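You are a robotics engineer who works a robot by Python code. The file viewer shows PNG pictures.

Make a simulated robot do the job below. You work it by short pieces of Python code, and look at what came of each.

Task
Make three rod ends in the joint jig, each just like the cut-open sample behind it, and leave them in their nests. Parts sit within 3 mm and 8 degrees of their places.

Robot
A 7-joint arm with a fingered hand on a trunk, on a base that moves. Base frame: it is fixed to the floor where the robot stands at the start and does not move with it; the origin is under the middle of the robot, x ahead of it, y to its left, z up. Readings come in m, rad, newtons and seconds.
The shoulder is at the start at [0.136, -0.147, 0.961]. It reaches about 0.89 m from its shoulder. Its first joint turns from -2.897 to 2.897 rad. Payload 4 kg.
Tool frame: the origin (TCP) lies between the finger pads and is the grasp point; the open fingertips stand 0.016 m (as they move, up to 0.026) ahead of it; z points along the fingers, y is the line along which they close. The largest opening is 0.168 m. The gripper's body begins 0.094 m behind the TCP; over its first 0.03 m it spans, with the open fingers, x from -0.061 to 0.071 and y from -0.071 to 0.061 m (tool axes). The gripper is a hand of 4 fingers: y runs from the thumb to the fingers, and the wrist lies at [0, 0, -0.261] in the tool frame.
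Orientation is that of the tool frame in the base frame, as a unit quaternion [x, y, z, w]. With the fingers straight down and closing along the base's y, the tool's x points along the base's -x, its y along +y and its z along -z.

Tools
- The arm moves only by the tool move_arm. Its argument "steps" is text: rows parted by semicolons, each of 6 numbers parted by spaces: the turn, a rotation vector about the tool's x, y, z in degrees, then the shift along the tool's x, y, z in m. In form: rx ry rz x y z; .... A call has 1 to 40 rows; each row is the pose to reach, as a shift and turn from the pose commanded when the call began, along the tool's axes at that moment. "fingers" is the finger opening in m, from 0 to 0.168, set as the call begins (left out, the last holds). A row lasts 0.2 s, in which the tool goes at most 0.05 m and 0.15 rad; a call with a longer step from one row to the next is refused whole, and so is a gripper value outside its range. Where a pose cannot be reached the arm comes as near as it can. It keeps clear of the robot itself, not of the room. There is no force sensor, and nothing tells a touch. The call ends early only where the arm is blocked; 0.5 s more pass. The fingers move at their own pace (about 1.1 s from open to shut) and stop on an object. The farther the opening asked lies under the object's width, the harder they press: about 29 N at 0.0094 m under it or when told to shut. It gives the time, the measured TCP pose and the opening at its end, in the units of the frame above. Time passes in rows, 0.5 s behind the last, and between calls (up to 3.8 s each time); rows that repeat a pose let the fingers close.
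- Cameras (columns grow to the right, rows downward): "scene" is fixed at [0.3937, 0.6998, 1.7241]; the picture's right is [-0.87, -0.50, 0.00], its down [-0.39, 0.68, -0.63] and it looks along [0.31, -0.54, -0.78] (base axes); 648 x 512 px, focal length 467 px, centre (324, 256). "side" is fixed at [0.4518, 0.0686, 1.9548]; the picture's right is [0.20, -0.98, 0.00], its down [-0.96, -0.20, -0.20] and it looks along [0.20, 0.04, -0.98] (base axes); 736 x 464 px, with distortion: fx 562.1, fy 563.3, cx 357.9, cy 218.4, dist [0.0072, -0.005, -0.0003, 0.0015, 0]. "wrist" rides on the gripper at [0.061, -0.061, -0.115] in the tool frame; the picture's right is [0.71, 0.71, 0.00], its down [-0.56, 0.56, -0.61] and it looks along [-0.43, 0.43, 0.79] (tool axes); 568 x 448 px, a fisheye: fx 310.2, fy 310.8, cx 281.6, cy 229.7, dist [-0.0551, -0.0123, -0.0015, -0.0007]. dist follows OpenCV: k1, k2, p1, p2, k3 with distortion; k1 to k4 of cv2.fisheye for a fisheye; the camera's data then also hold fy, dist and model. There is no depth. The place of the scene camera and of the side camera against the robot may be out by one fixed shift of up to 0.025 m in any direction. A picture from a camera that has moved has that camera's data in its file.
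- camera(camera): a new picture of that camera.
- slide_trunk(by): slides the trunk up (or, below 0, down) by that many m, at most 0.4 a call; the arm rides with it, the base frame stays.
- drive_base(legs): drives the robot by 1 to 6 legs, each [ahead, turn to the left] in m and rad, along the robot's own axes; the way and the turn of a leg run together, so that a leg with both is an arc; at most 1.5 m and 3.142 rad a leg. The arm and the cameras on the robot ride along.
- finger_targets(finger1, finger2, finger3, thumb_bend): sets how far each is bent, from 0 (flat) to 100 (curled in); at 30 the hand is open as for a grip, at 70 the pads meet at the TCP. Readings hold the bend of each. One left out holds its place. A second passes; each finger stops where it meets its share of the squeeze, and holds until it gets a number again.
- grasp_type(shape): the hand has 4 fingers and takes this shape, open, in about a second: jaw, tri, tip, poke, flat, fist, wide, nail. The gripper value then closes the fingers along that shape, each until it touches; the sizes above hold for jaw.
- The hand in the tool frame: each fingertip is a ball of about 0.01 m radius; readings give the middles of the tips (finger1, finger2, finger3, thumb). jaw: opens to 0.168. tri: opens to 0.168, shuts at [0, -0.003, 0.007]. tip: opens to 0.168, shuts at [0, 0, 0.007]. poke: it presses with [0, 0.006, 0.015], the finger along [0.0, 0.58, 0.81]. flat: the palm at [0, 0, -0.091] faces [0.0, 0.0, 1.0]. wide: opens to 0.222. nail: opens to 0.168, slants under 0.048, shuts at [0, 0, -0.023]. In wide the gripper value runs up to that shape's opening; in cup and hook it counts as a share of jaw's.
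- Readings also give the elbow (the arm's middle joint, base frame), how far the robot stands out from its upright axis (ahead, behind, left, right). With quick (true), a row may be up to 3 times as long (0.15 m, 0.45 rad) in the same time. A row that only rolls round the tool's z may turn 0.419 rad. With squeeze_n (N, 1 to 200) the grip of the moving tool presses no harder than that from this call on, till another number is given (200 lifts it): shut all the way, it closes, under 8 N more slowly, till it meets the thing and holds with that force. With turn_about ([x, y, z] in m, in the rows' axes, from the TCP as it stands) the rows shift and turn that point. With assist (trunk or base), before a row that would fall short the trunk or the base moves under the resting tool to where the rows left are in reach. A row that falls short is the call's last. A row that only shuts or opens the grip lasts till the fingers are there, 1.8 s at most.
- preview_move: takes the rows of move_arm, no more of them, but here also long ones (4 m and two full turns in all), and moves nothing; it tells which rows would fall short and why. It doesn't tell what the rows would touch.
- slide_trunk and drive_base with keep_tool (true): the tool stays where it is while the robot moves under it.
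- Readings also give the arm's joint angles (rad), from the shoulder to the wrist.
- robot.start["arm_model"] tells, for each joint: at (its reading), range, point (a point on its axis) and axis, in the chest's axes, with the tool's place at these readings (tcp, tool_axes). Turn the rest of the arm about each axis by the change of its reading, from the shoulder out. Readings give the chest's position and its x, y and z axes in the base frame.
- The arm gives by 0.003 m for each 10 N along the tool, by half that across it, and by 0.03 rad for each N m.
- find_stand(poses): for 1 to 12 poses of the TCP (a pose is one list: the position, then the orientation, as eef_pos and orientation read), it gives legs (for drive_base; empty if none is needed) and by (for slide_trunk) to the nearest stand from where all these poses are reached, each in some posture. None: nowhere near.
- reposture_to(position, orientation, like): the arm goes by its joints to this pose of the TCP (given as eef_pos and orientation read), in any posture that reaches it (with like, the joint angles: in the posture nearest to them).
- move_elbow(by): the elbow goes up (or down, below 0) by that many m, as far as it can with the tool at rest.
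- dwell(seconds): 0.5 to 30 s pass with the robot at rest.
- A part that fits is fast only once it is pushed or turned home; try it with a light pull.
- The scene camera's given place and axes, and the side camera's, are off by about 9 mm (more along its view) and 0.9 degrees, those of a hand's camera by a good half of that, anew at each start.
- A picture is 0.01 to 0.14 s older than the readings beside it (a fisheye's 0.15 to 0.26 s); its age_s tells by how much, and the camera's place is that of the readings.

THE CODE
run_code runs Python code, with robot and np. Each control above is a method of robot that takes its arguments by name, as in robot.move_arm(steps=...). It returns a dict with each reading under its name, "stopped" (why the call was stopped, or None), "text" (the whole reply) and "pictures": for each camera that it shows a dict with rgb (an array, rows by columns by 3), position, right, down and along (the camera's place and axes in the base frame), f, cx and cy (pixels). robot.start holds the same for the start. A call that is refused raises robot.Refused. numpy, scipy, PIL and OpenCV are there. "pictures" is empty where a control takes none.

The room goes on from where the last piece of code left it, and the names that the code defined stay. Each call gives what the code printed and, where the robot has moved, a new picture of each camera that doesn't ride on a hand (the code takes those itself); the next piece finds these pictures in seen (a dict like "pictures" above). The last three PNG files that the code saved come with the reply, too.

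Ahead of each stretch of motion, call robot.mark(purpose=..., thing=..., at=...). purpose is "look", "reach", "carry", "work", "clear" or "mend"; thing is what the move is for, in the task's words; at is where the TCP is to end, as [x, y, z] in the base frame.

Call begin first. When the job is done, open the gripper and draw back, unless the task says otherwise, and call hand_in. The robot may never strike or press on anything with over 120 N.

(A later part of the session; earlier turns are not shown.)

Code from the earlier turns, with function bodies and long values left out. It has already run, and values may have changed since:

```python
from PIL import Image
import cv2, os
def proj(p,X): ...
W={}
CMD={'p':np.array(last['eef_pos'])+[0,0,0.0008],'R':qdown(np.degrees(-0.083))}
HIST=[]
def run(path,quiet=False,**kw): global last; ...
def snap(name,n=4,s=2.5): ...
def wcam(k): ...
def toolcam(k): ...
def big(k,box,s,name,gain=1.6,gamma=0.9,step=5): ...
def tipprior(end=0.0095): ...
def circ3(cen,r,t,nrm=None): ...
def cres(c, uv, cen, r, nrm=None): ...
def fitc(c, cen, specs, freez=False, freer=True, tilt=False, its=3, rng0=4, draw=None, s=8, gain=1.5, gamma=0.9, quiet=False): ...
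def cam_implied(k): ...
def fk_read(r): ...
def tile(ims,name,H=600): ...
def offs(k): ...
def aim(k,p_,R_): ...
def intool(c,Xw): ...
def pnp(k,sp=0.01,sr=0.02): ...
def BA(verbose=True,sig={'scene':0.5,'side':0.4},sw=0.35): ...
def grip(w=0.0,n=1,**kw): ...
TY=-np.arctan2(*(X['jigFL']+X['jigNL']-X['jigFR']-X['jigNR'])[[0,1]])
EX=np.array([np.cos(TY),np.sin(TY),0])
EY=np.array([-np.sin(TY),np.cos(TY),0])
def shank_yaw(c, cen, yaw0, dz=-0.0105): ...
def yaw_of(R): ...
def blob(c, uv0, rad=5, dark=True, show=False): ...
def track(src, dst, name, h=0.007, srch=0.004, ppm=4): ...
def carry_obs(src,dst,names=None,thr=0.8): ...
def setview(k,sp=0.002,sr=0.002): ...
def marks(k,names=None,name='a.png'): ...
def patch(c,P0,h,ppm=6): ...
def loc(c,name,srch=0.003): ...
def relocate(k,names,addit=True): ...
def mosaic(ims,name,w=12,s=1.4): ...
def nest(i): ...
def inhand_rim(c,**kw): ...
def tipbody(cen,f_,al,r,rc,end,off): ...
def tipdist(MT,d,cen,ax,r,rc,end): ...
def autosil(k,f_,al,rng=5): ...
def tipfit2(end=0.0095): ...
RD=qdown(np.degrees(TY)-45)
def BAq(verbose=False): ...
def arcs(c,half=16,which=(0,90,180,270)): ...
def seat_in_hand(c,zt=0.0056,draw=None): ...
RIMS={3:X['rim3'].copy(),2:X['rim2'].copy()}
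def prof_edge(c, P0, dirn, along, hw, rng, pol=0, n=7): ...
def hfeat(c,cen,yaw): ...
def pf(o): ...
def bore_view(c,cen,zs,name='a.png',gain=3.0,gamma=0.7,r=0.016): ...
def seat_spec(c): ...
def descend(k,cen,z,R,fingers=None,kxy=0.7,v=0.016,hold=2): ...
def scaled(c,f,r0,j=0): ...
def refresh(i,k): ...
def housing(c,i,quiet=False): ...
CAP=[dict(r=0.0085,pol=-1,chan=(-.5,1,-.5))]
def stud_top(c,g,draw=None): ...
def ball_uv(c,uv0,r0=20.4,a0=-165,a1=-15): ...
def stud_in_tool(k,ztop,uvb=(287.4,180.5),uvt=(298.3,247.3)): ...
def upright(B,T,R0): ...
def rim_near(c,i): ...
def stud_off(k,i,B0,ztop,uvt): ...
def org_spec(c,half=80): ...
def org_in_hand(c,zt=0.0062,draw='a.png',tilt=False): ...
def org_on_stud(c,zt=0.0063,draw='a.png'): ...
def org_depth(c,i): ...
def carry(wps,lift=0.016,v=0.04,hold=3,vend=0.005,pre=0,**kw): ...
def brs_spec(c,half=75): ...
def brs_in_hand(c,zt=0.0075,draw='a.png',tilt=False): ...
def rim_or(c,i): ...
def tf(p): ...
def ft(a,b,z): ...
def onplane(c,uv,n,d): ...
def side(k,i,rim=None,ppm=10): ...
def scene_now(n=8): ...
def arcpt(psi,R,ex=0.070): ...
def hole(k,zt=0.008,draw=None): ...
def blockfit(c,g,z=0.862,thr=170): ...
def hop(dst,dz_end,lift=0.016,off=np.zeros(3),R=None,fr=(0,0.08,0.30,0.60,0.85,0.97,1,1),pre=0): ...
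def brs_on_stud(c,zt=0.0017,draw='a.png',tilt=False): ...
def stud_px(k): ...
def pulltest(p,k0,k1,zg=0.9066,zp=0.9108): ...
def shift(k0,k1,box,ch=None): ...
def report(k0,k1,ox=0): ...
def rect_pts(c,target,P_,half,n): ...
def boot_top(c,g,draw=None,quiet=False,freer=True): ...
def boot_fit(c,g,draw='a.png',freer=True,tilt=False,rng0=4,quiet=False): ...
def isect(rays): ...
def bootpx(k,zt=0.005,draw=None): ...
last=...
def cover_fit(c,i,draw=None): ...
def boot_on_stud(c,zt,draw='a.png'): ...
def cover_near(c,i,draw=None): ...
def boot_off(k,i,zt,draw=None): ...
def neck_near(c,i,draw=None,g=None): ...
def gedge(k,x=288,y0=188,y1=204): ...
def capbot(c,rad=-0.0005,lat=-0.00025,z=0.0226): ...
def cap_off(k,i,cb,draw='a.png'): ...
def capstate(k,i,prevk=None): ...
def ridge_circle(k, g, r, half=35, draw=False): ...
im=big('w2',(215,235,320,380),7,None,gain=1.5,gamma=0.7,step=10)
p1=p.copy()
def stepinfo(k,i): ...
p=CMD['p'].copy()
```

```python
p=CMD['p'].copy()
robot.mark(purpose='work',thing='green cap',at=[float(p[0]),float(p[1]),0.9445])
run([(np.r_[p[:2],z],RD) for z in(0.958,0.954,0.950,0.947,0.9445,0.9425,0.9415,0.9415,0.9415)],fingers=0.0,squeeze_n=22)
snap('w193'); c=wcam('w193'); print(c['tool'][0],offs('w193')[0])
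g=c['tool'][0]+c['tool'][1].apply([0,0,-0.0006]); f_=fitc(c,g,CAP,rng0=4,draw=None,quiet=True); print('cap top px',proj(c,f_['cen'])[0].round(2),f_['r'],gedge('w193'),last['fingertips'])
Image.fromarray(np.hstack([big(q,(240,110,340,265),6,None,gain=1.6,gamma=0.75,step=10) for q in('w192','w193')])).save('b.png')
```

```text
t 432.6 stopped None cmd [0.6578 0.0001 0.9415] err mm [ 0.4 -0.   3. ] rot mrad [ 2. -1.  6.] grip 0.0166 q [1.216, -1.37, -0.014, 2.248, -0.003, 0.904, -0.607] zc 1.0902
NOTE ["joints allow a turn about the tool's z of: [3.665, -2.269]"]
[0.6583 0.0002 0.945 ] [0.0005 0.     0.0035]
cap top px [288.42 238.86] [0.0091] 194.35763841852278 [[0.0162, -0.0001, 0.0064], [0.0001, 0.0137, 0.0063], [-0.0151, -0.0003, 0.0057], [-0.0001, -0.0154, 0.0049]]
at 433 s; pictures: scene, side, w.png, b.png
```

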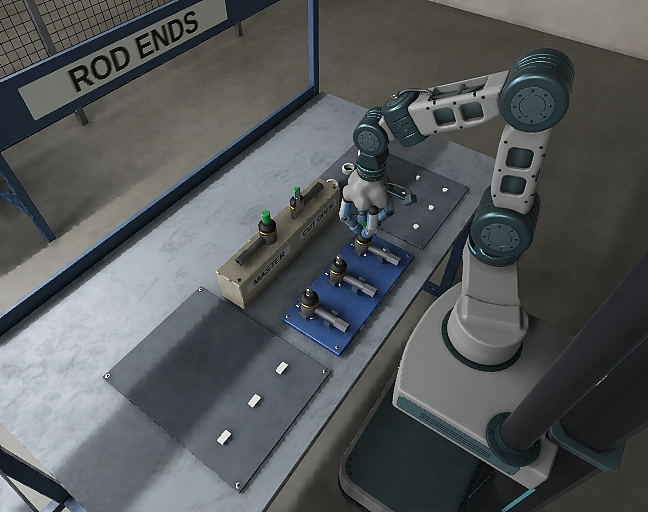

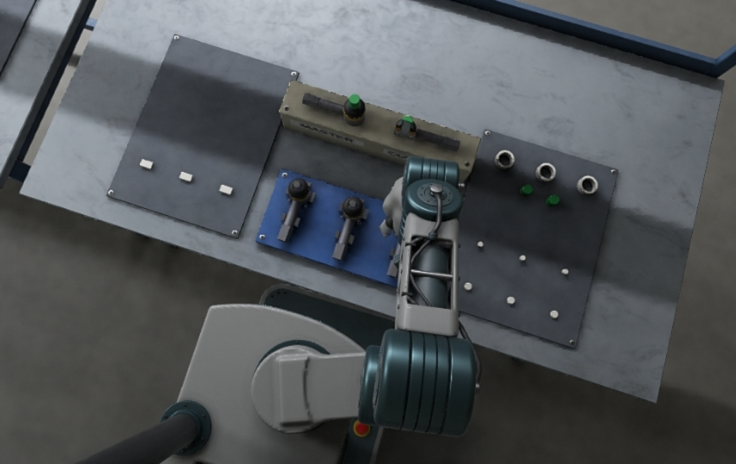

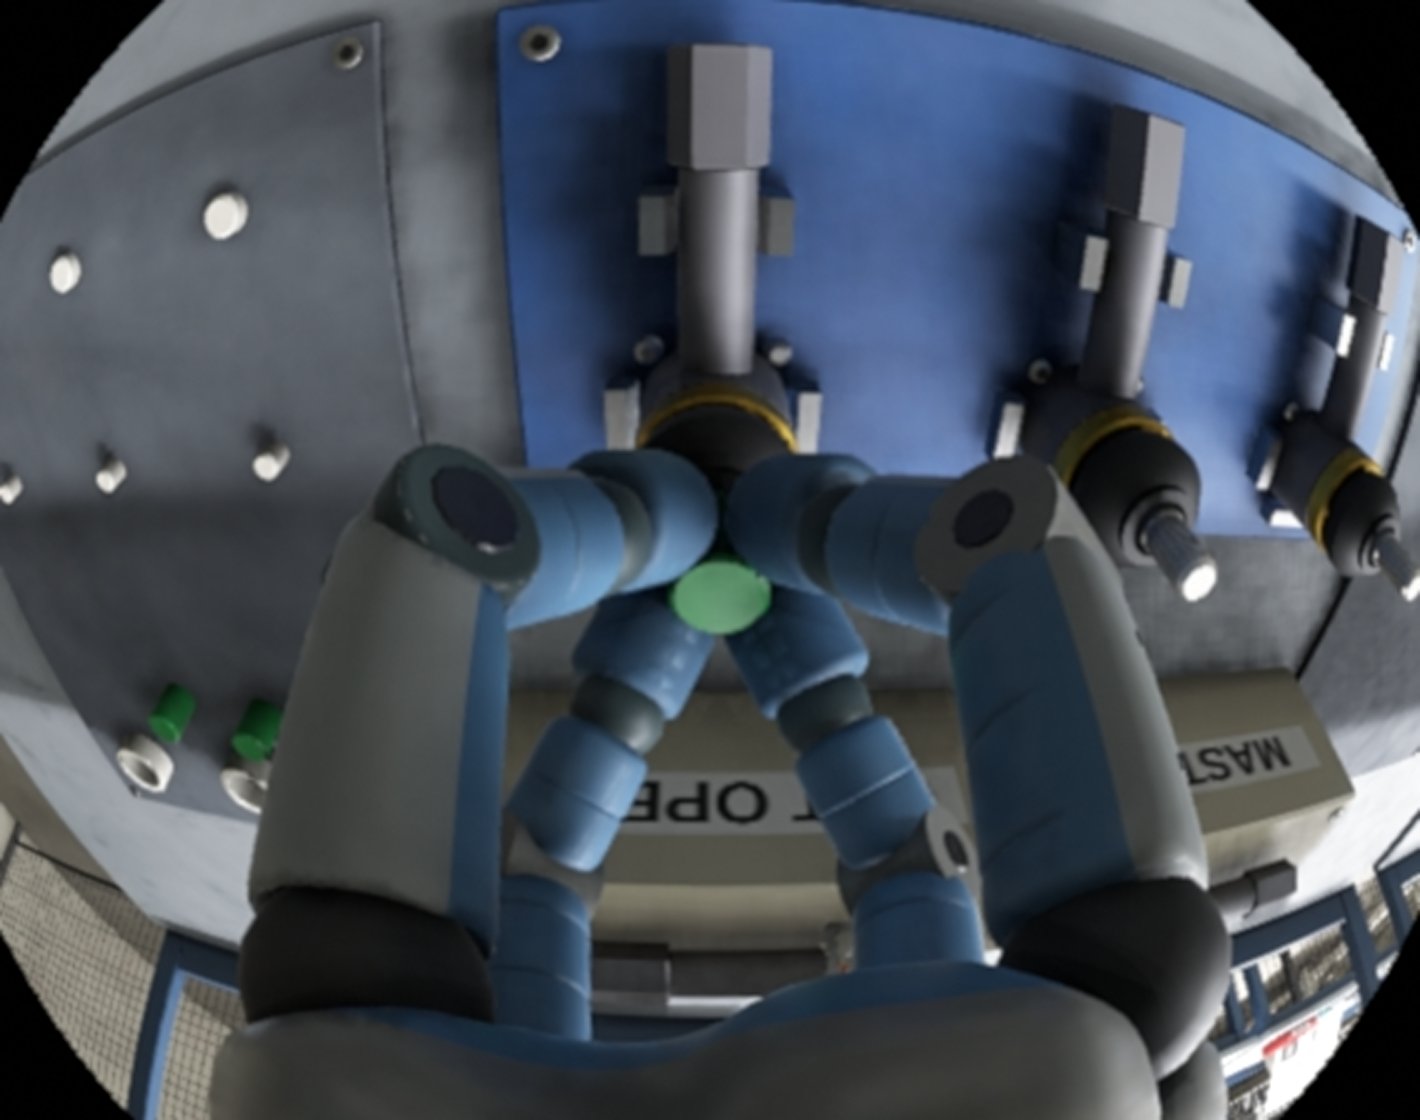

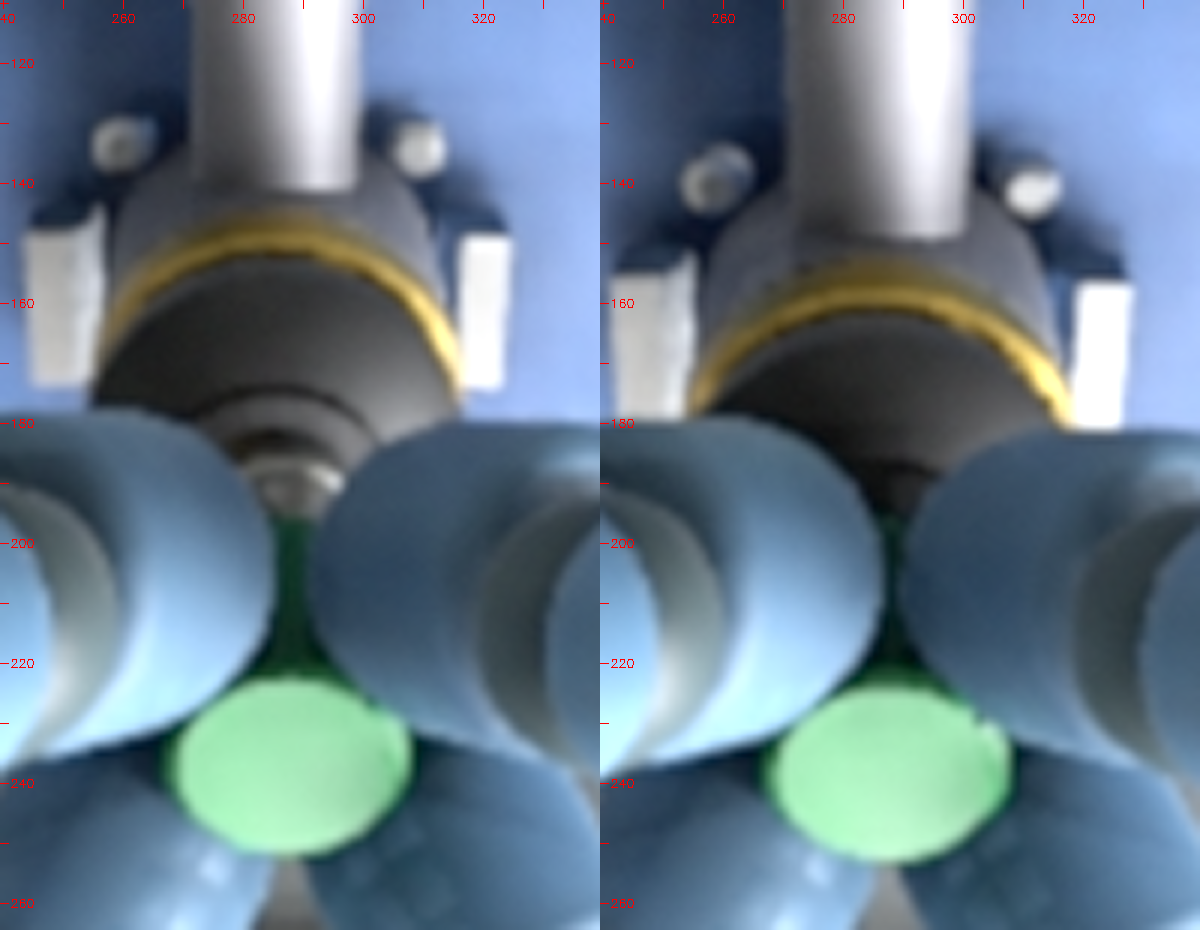

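```python
p=CMD['p'].copy()
def cappx(k):
    c=wcam(k); g=c['tool'][0]+c['tool'][1].apply([0,0,-0.001]); f_=fitc(c,g,CAP,rng0=6,its=4,draw=None,quiet=True); print(k,'tool',c['tool'][0].round(4),'offs',offs(k)[0].round(4),'cap top px',proj(c,f_['cen'])[0].round(2),f_['r'],W[k]['r']['grip_width']); return f_
run([(np.r_[p[:2],z],RD) for z in(0.939,0.937,0.936,0.936,0.936)])
snap('w194'); cappx('w194')
run([(np.r_[p[:2],z],RD) for z in(0.940,0.944,0.947,0.9495,0.951,0.951,0.951)])
snap('w195'); cappx('w195')
for nm,bx in dict(hexend=(268,12,310,26),hexin=(268,60,310,74),cradleR=(300,76,322,106),pinR=(304,134,320,148),junction=(272,143,302,153),cover=(270,153,305,168),blockL=(238,148,256,176),nest2=(425,160,470,190)).items(): print(nm,shift('w193','w195',bx),end='; ')
Image.fromarray(np.hstack([big(q,(235,5,340,265),4,None,gain=1.6,gamma=0.75,step=10) for q in('w193','w194','w195')])).save('b.png')
```

```text
t 433.7 stopped None cmd [0.6578 0.0001 0.936 ] err mm [1.6 0.7 7.4] rot mrad [-2. -8.  4.] grip 0.0173 q [1.215, -1.37, -0.014, 2.253, -0.002, 0.895, -0.604] zc 1.0911
NOTE ["joints allow a turn about the tool's z of: [3.665, -2.269]"]
w194 tool [0.6594 0.0003 0.9445] offs [0.0016 0.0002 0.0085] cap top px [288.54 240.12] [0.0091] 0.0173
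t 435.2 stopped None cmd [0.6578 0.0001 0.951 ] err mm [-1.8  0.1 -1.1] rot mrad [0. 0. 6.] grip 0.0172 q [1.213, -1.367, -0.033, 2.244, -0.003, 0.929, -0.607] zc 1.0911
NOTE ["joints allow a turn about the tool's z of: [3.665, -2.269]"]
w195 tool [ 0.6569 -0.0005  0.9504] offs [-0.0009 -0.0006 -0.0006] cap top px [288.15 238.53] [0.0089] 0.0172
hexend (array([2.19, 1.39]), np.float64(0.95)); hexin (array([ 1.31, -0.33]), np.float64(0.91)); cradleR (array([0.52, 0.91]), np.float64(0.97)); pinR (array([-0.06, -0.56]), np.float64(0.98)); junction (array([ 0.72, -1.6 ]), np.float64(0.97)); cover (array([ 0.48, -3.1 ]), np.float64(0.79)); blockL (array([ 1.33, -1.03]), np.float64(0.92)); nest2 (array([-3.12, -2.17]), np.float64(0.94));
at 435 s; pictures: scene, side, w.png, b.png
```

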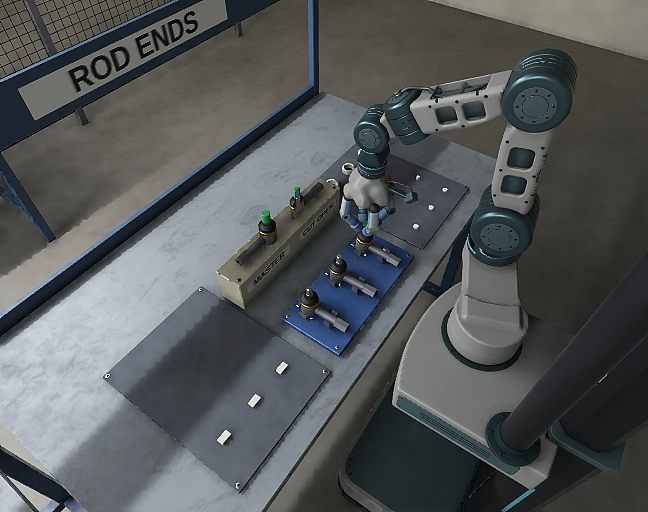

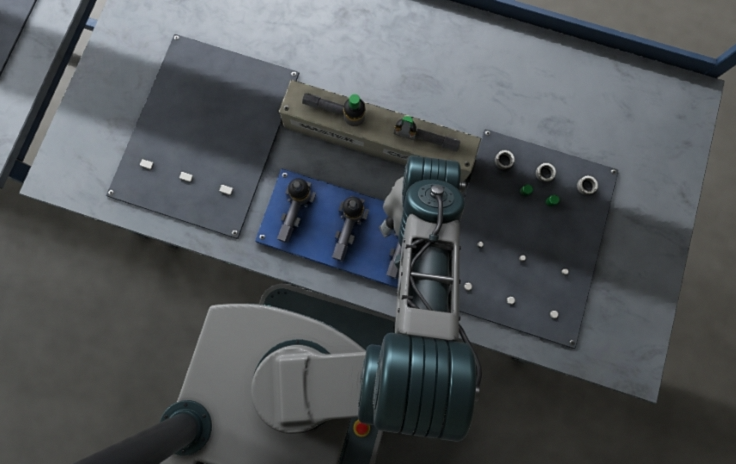

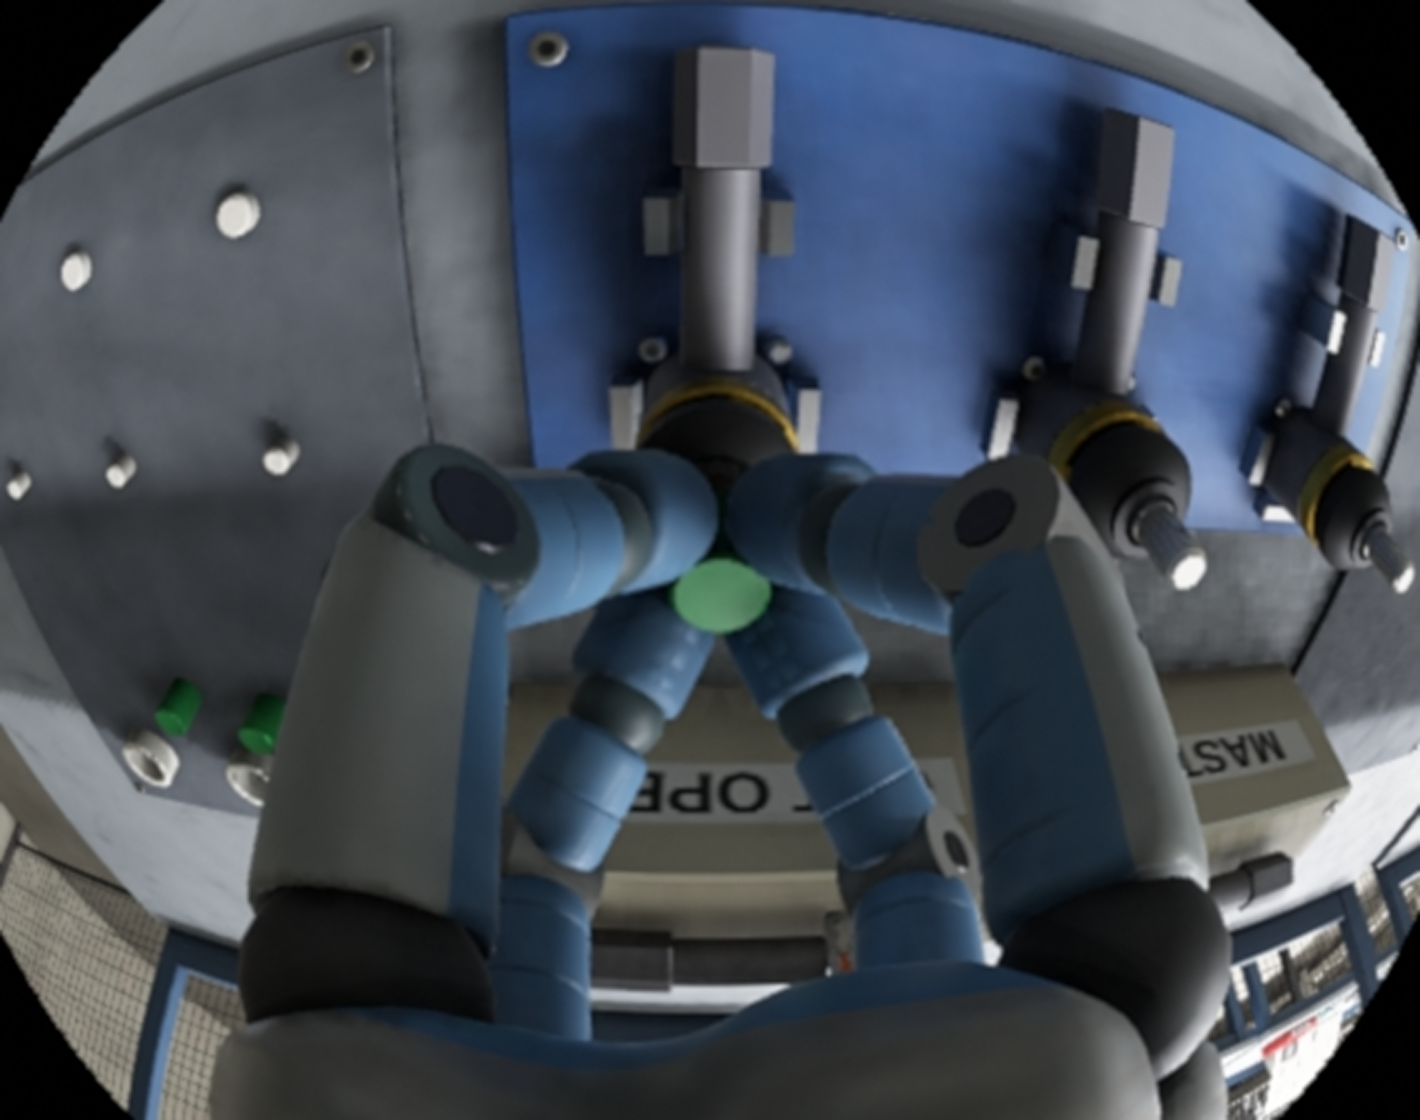

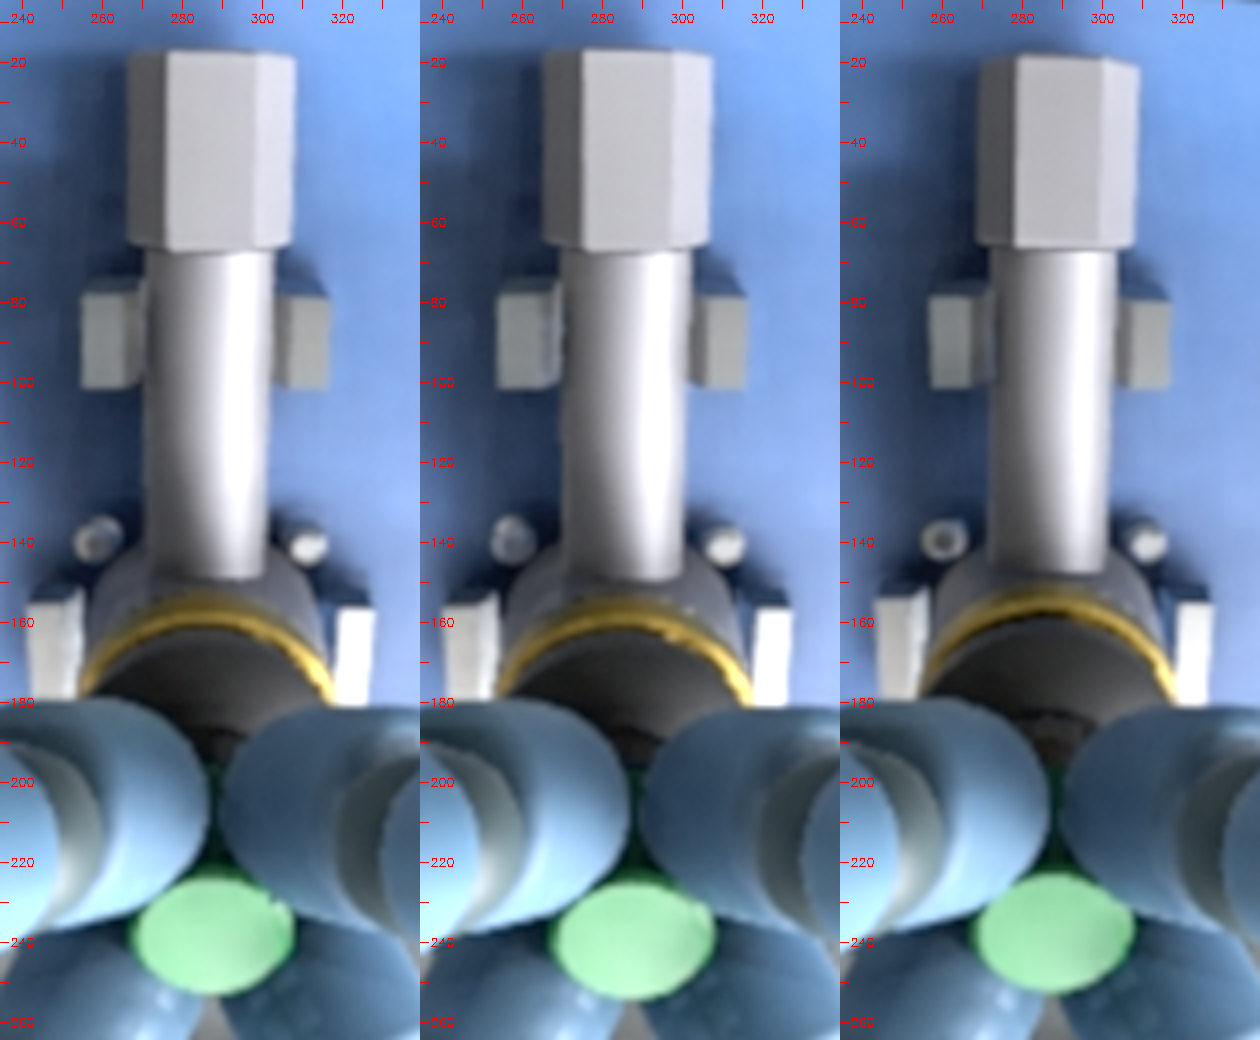

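```python
print([ (r['t'],list(r['pictures'].keys())) for _,_,r in HIST[-4:]])
def crop_scene(r,box=(345,215,400,270),s=9):
    im=r['pictures']['scene']['rgb'][box[1]:box[3],box[0]:box[2]].astype(float)
    return cv2.resize(np.clip(255*(im/255*1.5)**0.75,0,255).astype(np.uint8),None,fx=s,fy=s,interpolation=cv2.INTER_CUBIC)
try:
    Image.fromarray(np.hstack([crop_scene(HIST[j][2]) for j in(-3,-2,-1)])).save('a.png')
except Exception as e: print(e)
y=np.degrees(TY)+180
for k in('w192','w193','w194','w195'):
    c=wcam(k)
    f1=fitc(c,RIMS[3]+[0,0,0.008],[dict(r=0.0188,pol=1,chan=(.5,.5,-1),ang=[(y-62,y+62)])],rng0=3,its=4,freer=True,quiet=True)
    o=hfeat(c,RIMS[3],TY)
    print(k,'boot foot',((tf(f1['cen'])-tf(RIMS[3]))[0,:2]*1000).round(2),(f1['r']*1000).round(2),pf(o))
Image.fromarray(np.hstack([big(q,(262,165,315,215),10,None,gain=3.5,gamma=0.7,step=5) for q in('w193','w194','w195')])).save('b.png')
```

```text
[(430.2, []), (432.6, []), (433.7, []), (435.2, [])]
'scene'
w192 boot foot [-0.66 -0.31] [18.49] {'hexin': -1.52, 'hexout': -0.08, 'hx': -0.52, 'hxw': 0.76, 'tp': -0.62, 'tpw': 0.48, 'sh': -0.48, 'shw': 0.84, 'bore': 0.76}
w193 boot foot [-0.54 -0.9 ] [18.28] {'hexin': -1.16, 'hexout': 0.32, 'hx': -1.02, 'hxw': 0.64, 'tp': -1.18, 'tpw': 0.4, 'sh': -1.2, 'shw': 1.0, 'bore': 1.32}
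w194 boot foot [ 1.05 -1.16] [18.37] {'hexin': 0.16, 'hexout': 1.68, 'hx': -1.22, 'hxw': 0.72, 'tp': -1.3, 'tpw': 0.4, 'sh': -1.24, 'shw': 0.76, 'bore': 2.68}
w195 boot foot [-1.32 -1.56] [18.43] {'hexin': -2.28, 'hexout': -0.52, 'hx': -0.94, 'hxw': 0.48, 'tp': -0.98, 'tpw': 0.32, 'sh': -1.46, 'shw': 1.28, 'bore': 0.04}
at 435 s; pictures: b.png
```

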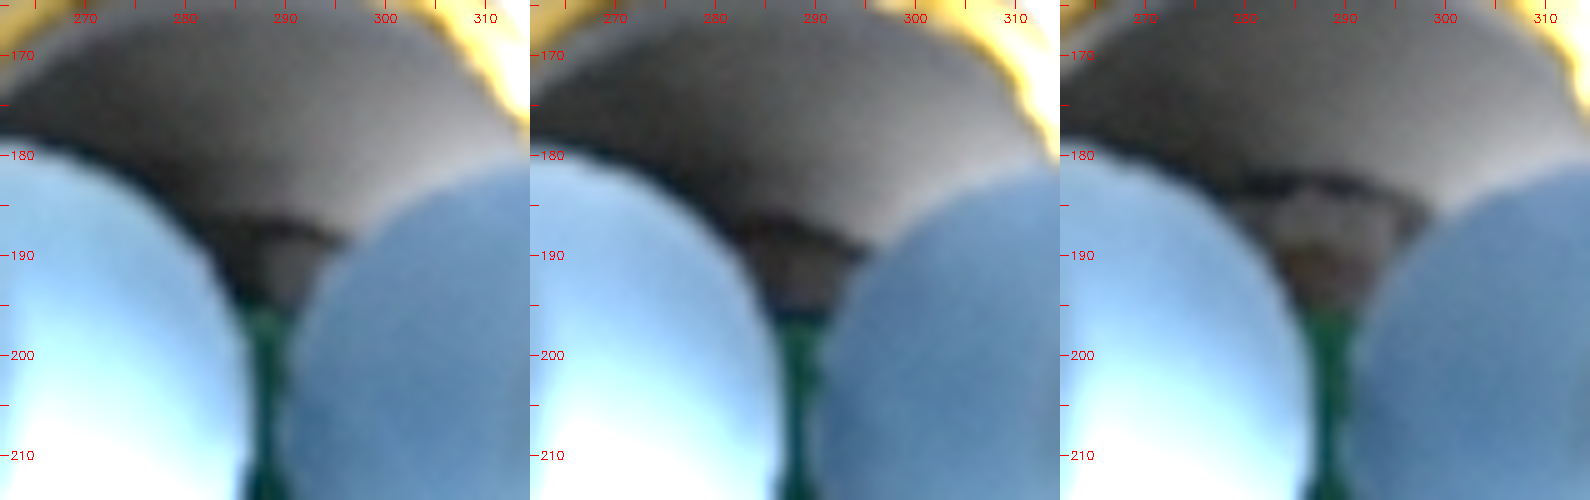

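```python
p=CMD['p'].copy()
run([(np.r_[p[:2],z],RD) for z in(0.953,0.955,0.9565,0.9565,0.9565)])
snap('w196'); cappx('w196'); stepinfo('w196',3)
Image.fromarray(np.hstack([big(q,(240,110,340,265),5,None,gain=1.8,gamma=0.75,step=10) for q in('w193','w196','w192')])).save('b.png')
```

```text
t 436.3 stopped None cmd [0.6578 0.0001 0.9565] err mm [-0.6  0.4 -1.9] rot mrad [ 1. -3.  6.] grip 0.0172 q [1.213, -1.365, -0.044, 2.238, -0.002, 0.944, -0.607] zc 1.0911
NOTE ["joints allow a turn about the tool's z of: [3.665, -2.269]"]
w196 tool [ 0.6573 -0.0007  0.9551] offs [-0.0005 -0.0008 -0.0014] cap top px [287.95 238.12] [0.0089] 0.0172
centre [ 0.6596 -0.003   0.9208] r mm [11.5] tilt deg [-0.  0.] n 14 inl 8 med 0.36
w196 step-neck [-3.57  2.31] step-housing [-3.1  -0.27] 0.104 step-tool [ 0.96 -0.69 31.6 ]
at 436 s; pictures: scene, side, w.png, b.png
```

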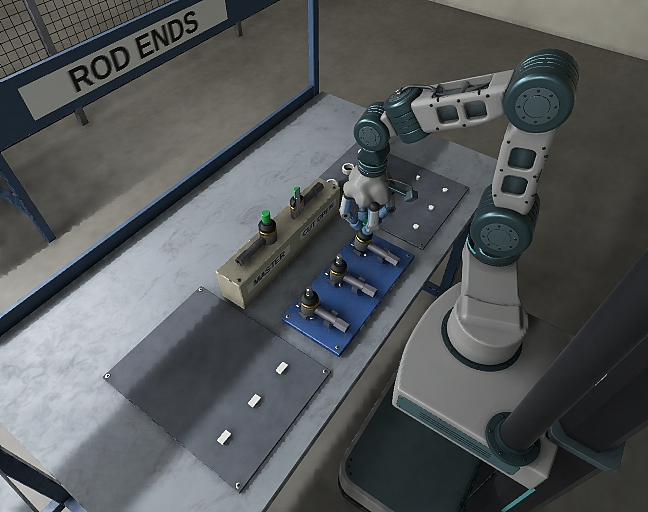

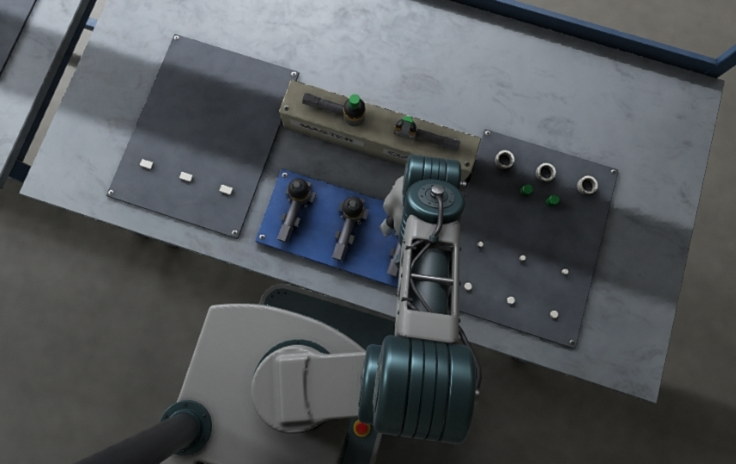

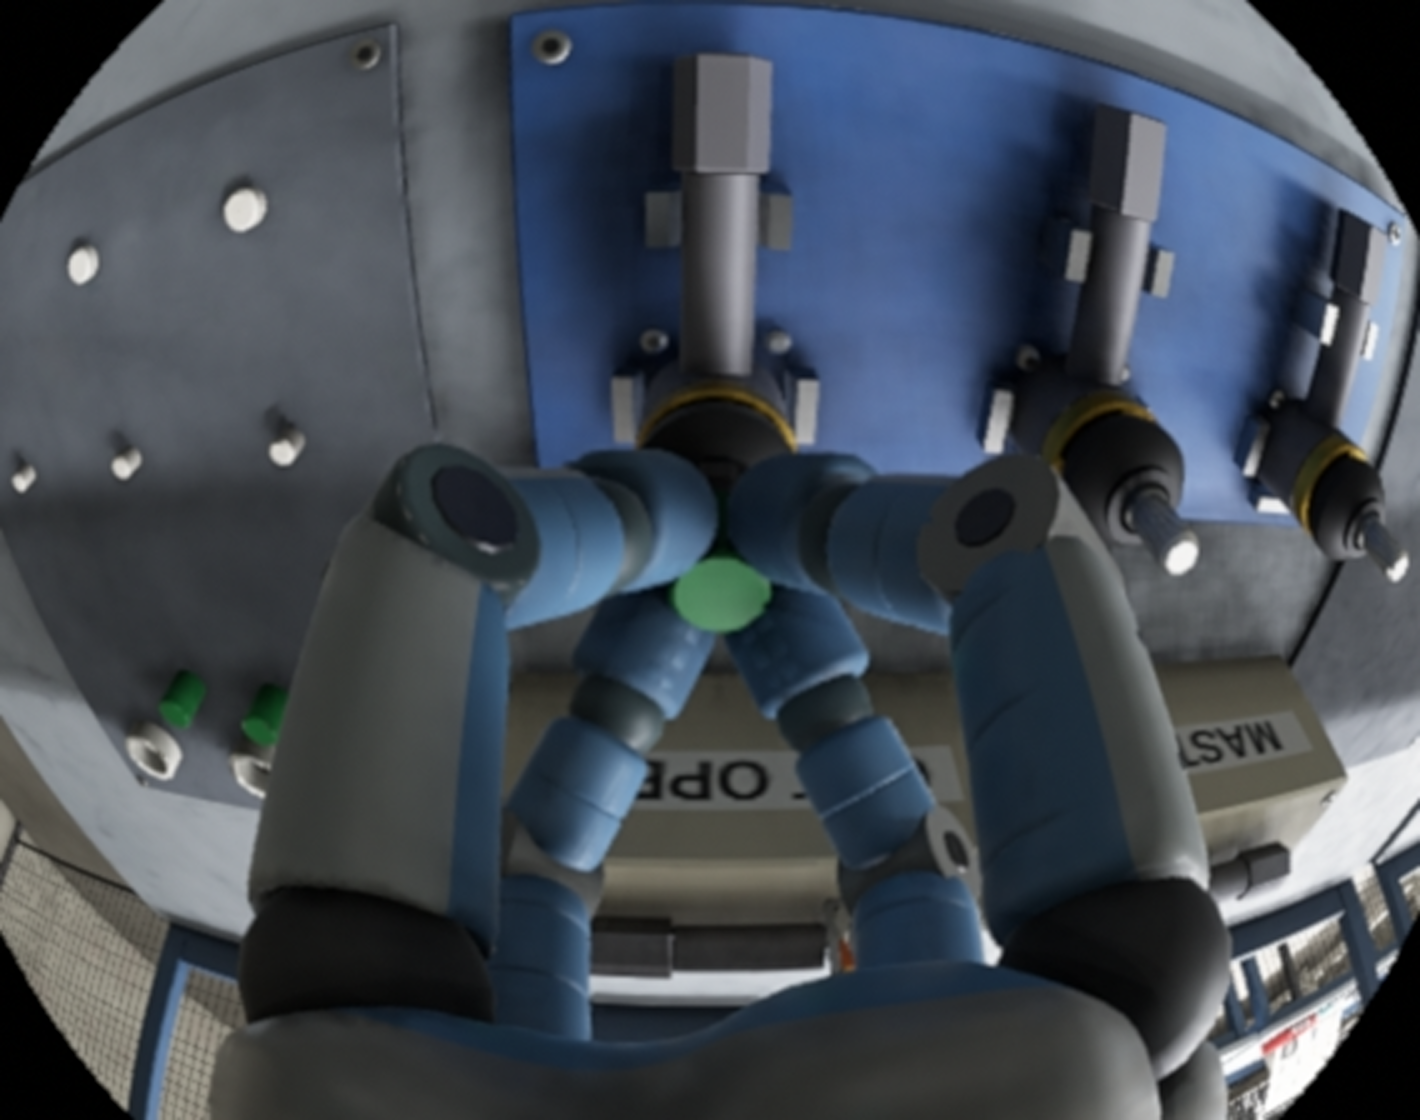

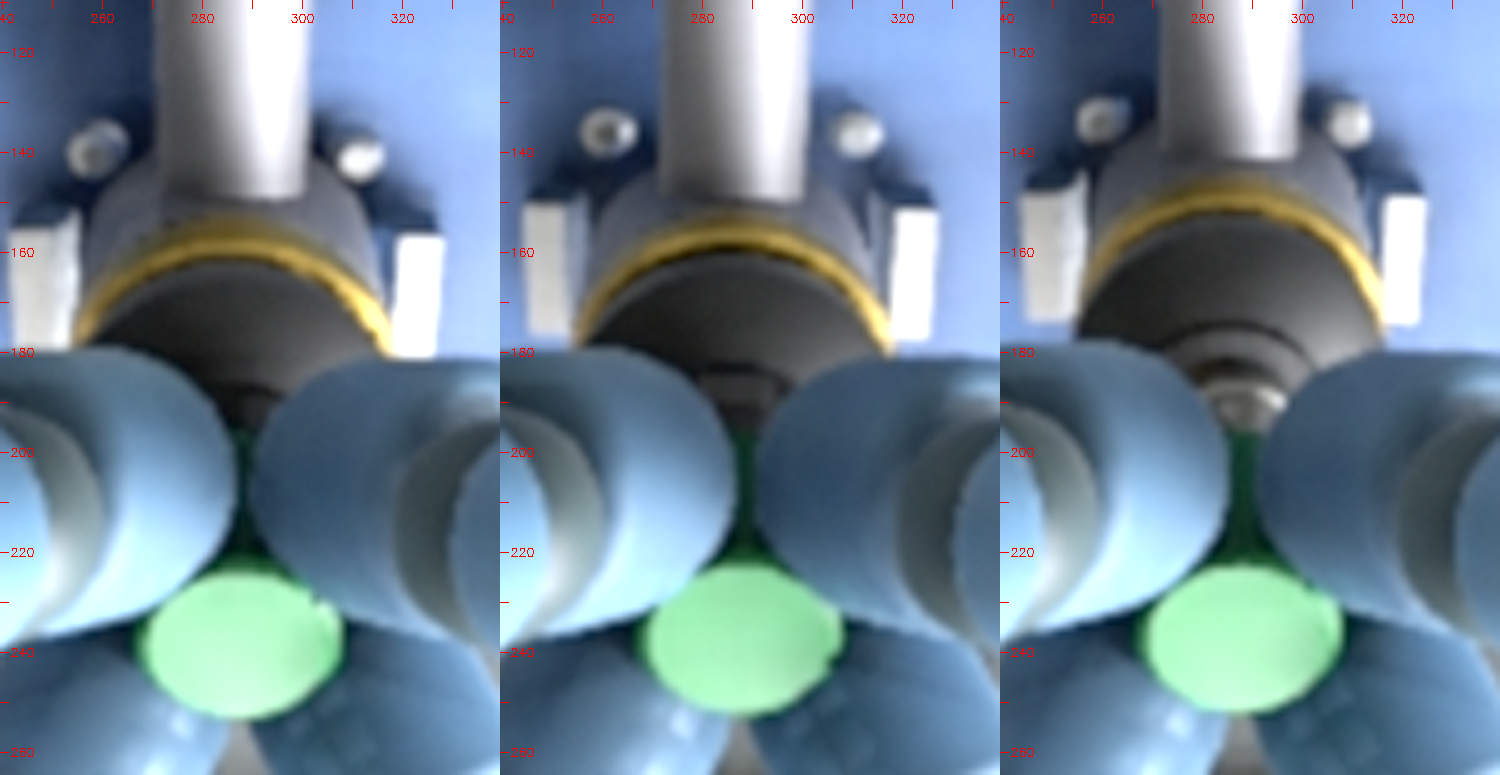

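```python
p=CMD['p'].copy()
run([(np.r_[p[:2],z],RD) for z in(0.954,0.951,0.948,0.946,0.9445,0.9438,0.9438,0.9438)])
snap('w197'); cappx('w197')
for nm,bx in dict(hexend=(268,12,310,26),hexin=(268,60,310,74),cradleR=(300,76,322,106),pinR=(304,134,320,148),junction=(272,143,302,153),cover=(270,153,305,168),blockL=(238,148,256,176)).items(): print(nm,shift('w193','w197',bx),end='; ')
Image.fromarray(np.hstack([big(q,(235,5,340,265),4,None,gain=1.6,gamma=0.75,step=10) for q in('w193','w197')])).save('b.png')
print(); print([(k,W[k]['r']['t'],round(W[k]['cmd'][0][2],4),W[k]['r']['eef_pos'][2],W[k]['r']['grip_width']) for k in W if 148<=int(k[1:])<=168])
```

```text
t 438.0 stopped None cmd [0.6578 0.0001 0.9438] err mm [0.2 1.3 8. ] rot mrad [-1. -6.  4.] grip 0.0173 q [1.206, -1.361, -0.033, 2.243, -0.002, 0.927, -0.606] zc 1.0908
NOTE ["joints allow a turn about the tool's z of: [3.665, -2.269]"]
w197 tool [0.6581 0.0003 0.9518] offs [0.0003 0.0001 0.008 ] cap top px [288.74 239.73] [0.0092] 0.0173
hexend (array([0.47, 3.24]), np.float64(0.93)); hexin (array([-0.39,  1.49]), np.float64(0.88)); cradleR (array([-1.34, -1.54]), np.float64(0.96)); pinR (array([-1.66, -3.26]), np.float64(0.9)); junction (array([-0.81,  0.85]), np.float64(0.96)); cover (array([-0.61, -1.53]), np.float64(0.74)); blockL (array([ 0.08, -3.6 ]), np.float64(0.95)); 
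[('w148', 350.6, np.float64(0.8722), 0.8737, 0.0499), ('w149', 351.8, np.float64(0.8722), 0.8737, 0.0347), ('w150', 352.7, np.float64(0.8777), 0.8782, 0.035), ('w151', 353.5, np.float64(0.8777), 0.8781, 0.035), ('w152', 354.3, np.float64(0.8777), 0.8781, 0.035), ('w153', 355.1, np.float64(0.8777), 0.8781, 0.035), ('w154', 355.9, np.float64(0.8777), 0.8781, 0.035), ('w155', 360.2, np.float64(0.971), 0.9703, 0.0352), ('w156', 362.3, np.float64(0.931), 0.9308, 0.0352), ('w157', 364.1, np.float64(0.9135), 0.924, 0.034), ('w158', 365.4, np.float64(0.9178), 0.9191, 0.0476), ('w159', 366.6, np.float64(0.9178), 0.9188, 0.0338), ('w160', 367.5, np.float64(0.9232), 0.9244, 0.0337), ('w161', 368.8, np.float64(0.924), 0.9242, 0.0337), ('w162', 369.8, np.float64(0.9155), 0.9169, 0.0337), ('w163', 371.0, np.float64(0.908), 0.9174, 0.0359), ('w164', 372.5, np.float64(0.9215), 0.9224, 0.0348), ('w165', 375.7, np.float64(0.968), 0.9682, 0.0505), ('w166', 378.6, np.float64(0.906), 0.9053, 0.0505), ('w167', 380.5, np.float64(0.8722), 0.8734, 0.0512), ('w168', 381.7, np.float64(0.8722), 0.8739, 0.035)]
at 438 s; pictures: scene, side, w.png, b.png
```

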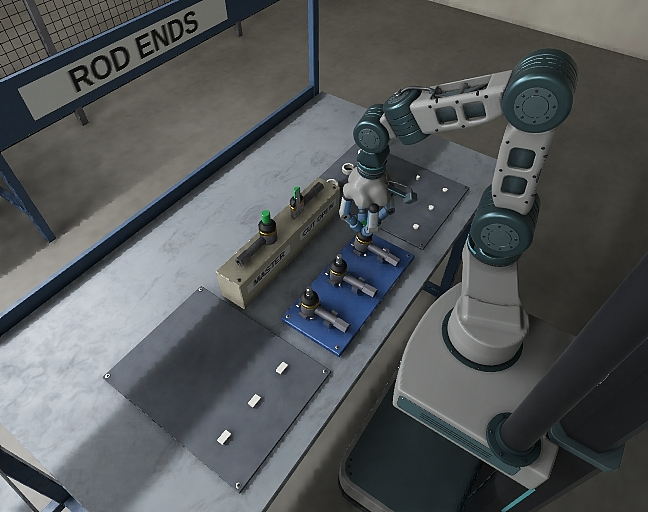

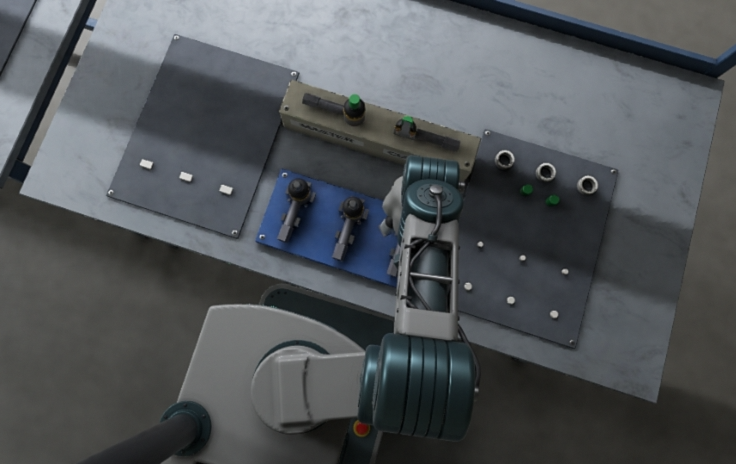

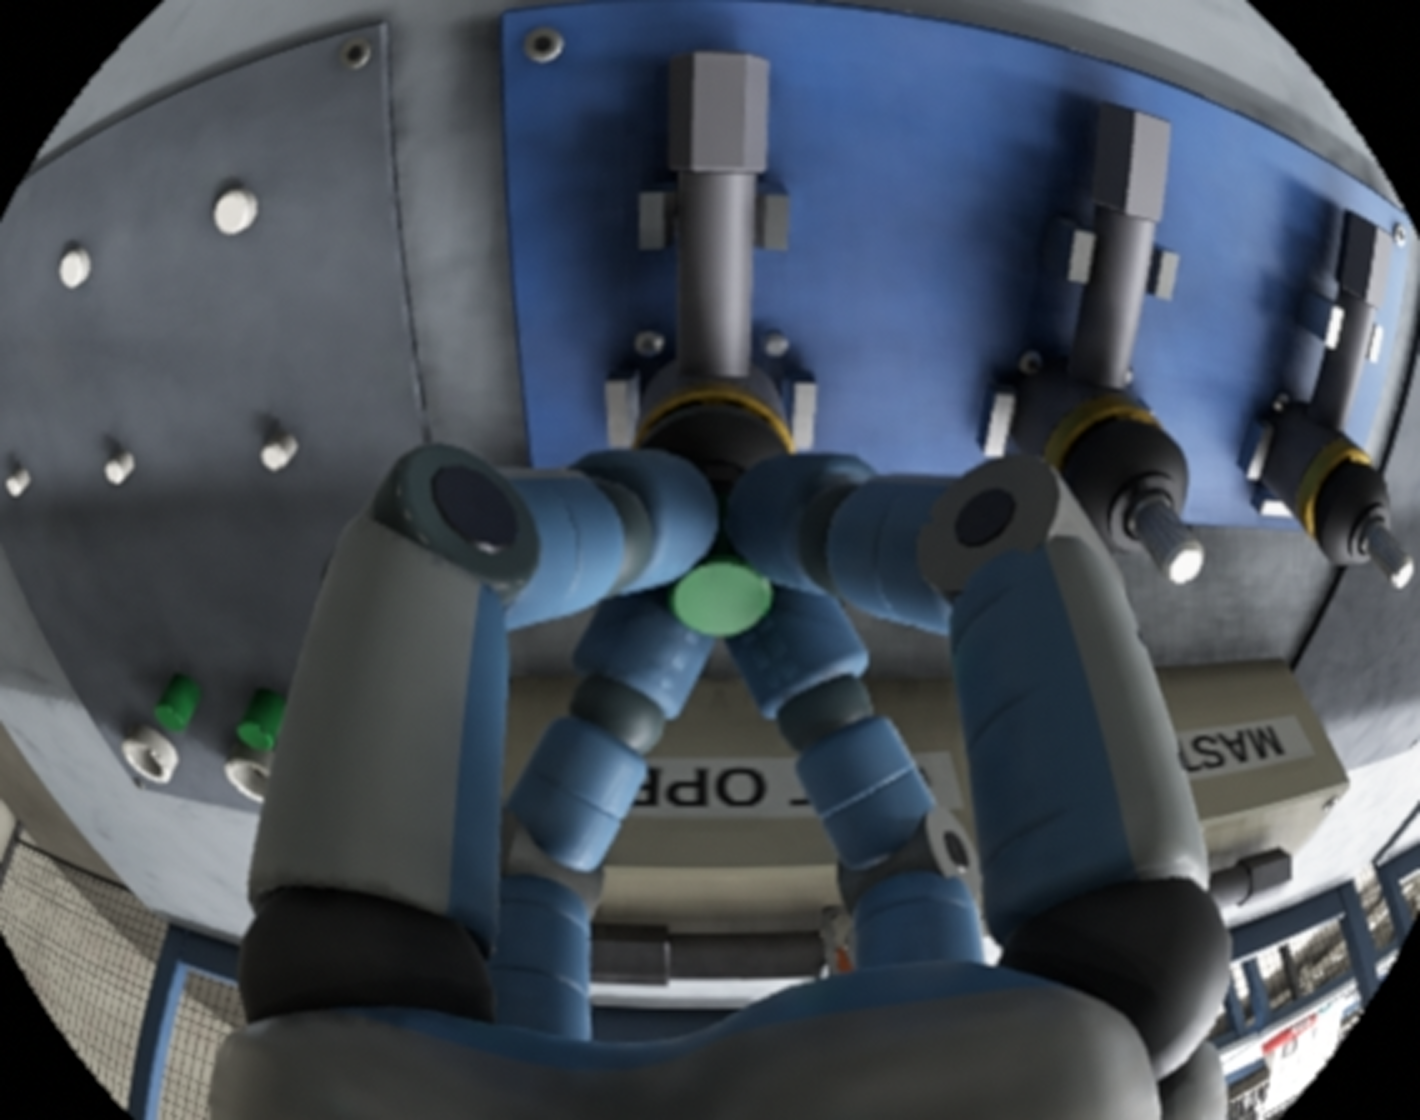

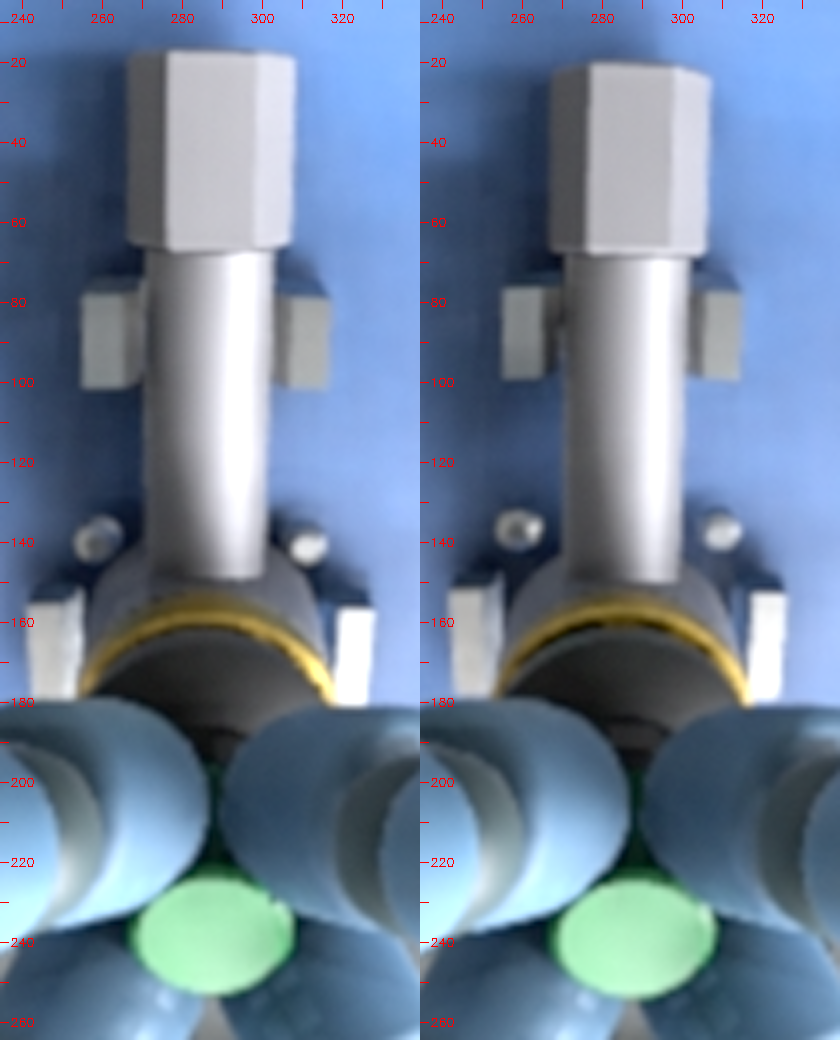

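```python
p=CMD['p'].copy(); p1=p.copy(); p1[:2]+=(-0.0045*EX)[:2]
robot.mark(purpose='mend',thing='rod end',at=[float(p1[0]),float(p1[1]),0.9445])
run([(np.r_[p[:2],0.948],RD),(np.r_[p[:2],0.952],RD),(np.r_[p[:2],0.9545],RD),(np.r_[(0.65*p+0.35*p1)[:2],0.955],RD),(np.r_[(0.3*p+0.7*p1)[:2],0.955],RD),(np.r_[p1[:2],0.9545],RD),(np.r_[p1[:2],0.952],RD),(np.r_[p1[:2],0.9495],RD),(np.r_[p1[:2],0.9495],RD),(np.r_[p1[:2],0.9495],RD)])
snap('w198'); cappx('w198')
for nm,bx in dict(hexend=(268,12,310,26),hexin=(268,60,310,74),cradleR=(300,76,322,106),pinR=(304,134,320,148),junction=(272,143,302,153),cover=(270,153,305,168),blockL=(238,148,256,176)).items(): print(nm,shift('w193','w198',bx),end='; ')
Image.fromarray(np.hstack([big(q,(235,5,340,265),4,None,gain=1.6,gamma=0.75,step=10) for q in('w193','w197','w198')])).save('b.png')
```

```text
t 440.1 stopped None cmd [0.6533 0.0006 0.9495] err mm [-1.3 -1.3  0.6] rot mrad [ 2. -1.  4.] grip 0.0172 q [1.211, -1.367, -0.047, 2.265, -0.003, 0.922, -0.606] zc 1.0913
NOTE ["joints allow a turn about the tool's z of: [3.665, -2.269]"]
w198 tool [ 0.6524 -0.0006  0.95  ] offs [-0.001  -0.0012  0.0005] cap top px [288.36 238.7 ] [0.009] 0.0172
hexend (array([2.04, 2.62]), np.float64(0.95)); hexin (array([1.27, 1.37]), np.float64(0.87)); cradleR (array([0.42, 8.06]), np.float64(0.98)); pinR (array([0.59, 5.24]), np.float64(0.89)); junction (array([0.51, 0.74]), np.float64(0.98)); cover (array([ 1.66, -0.73]), np.float64(0.76)); blockL (array([1.37, 5.2 ]), np.float64(0.86));
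at 440 s; pictures: scene, side, w.png, b.png
```

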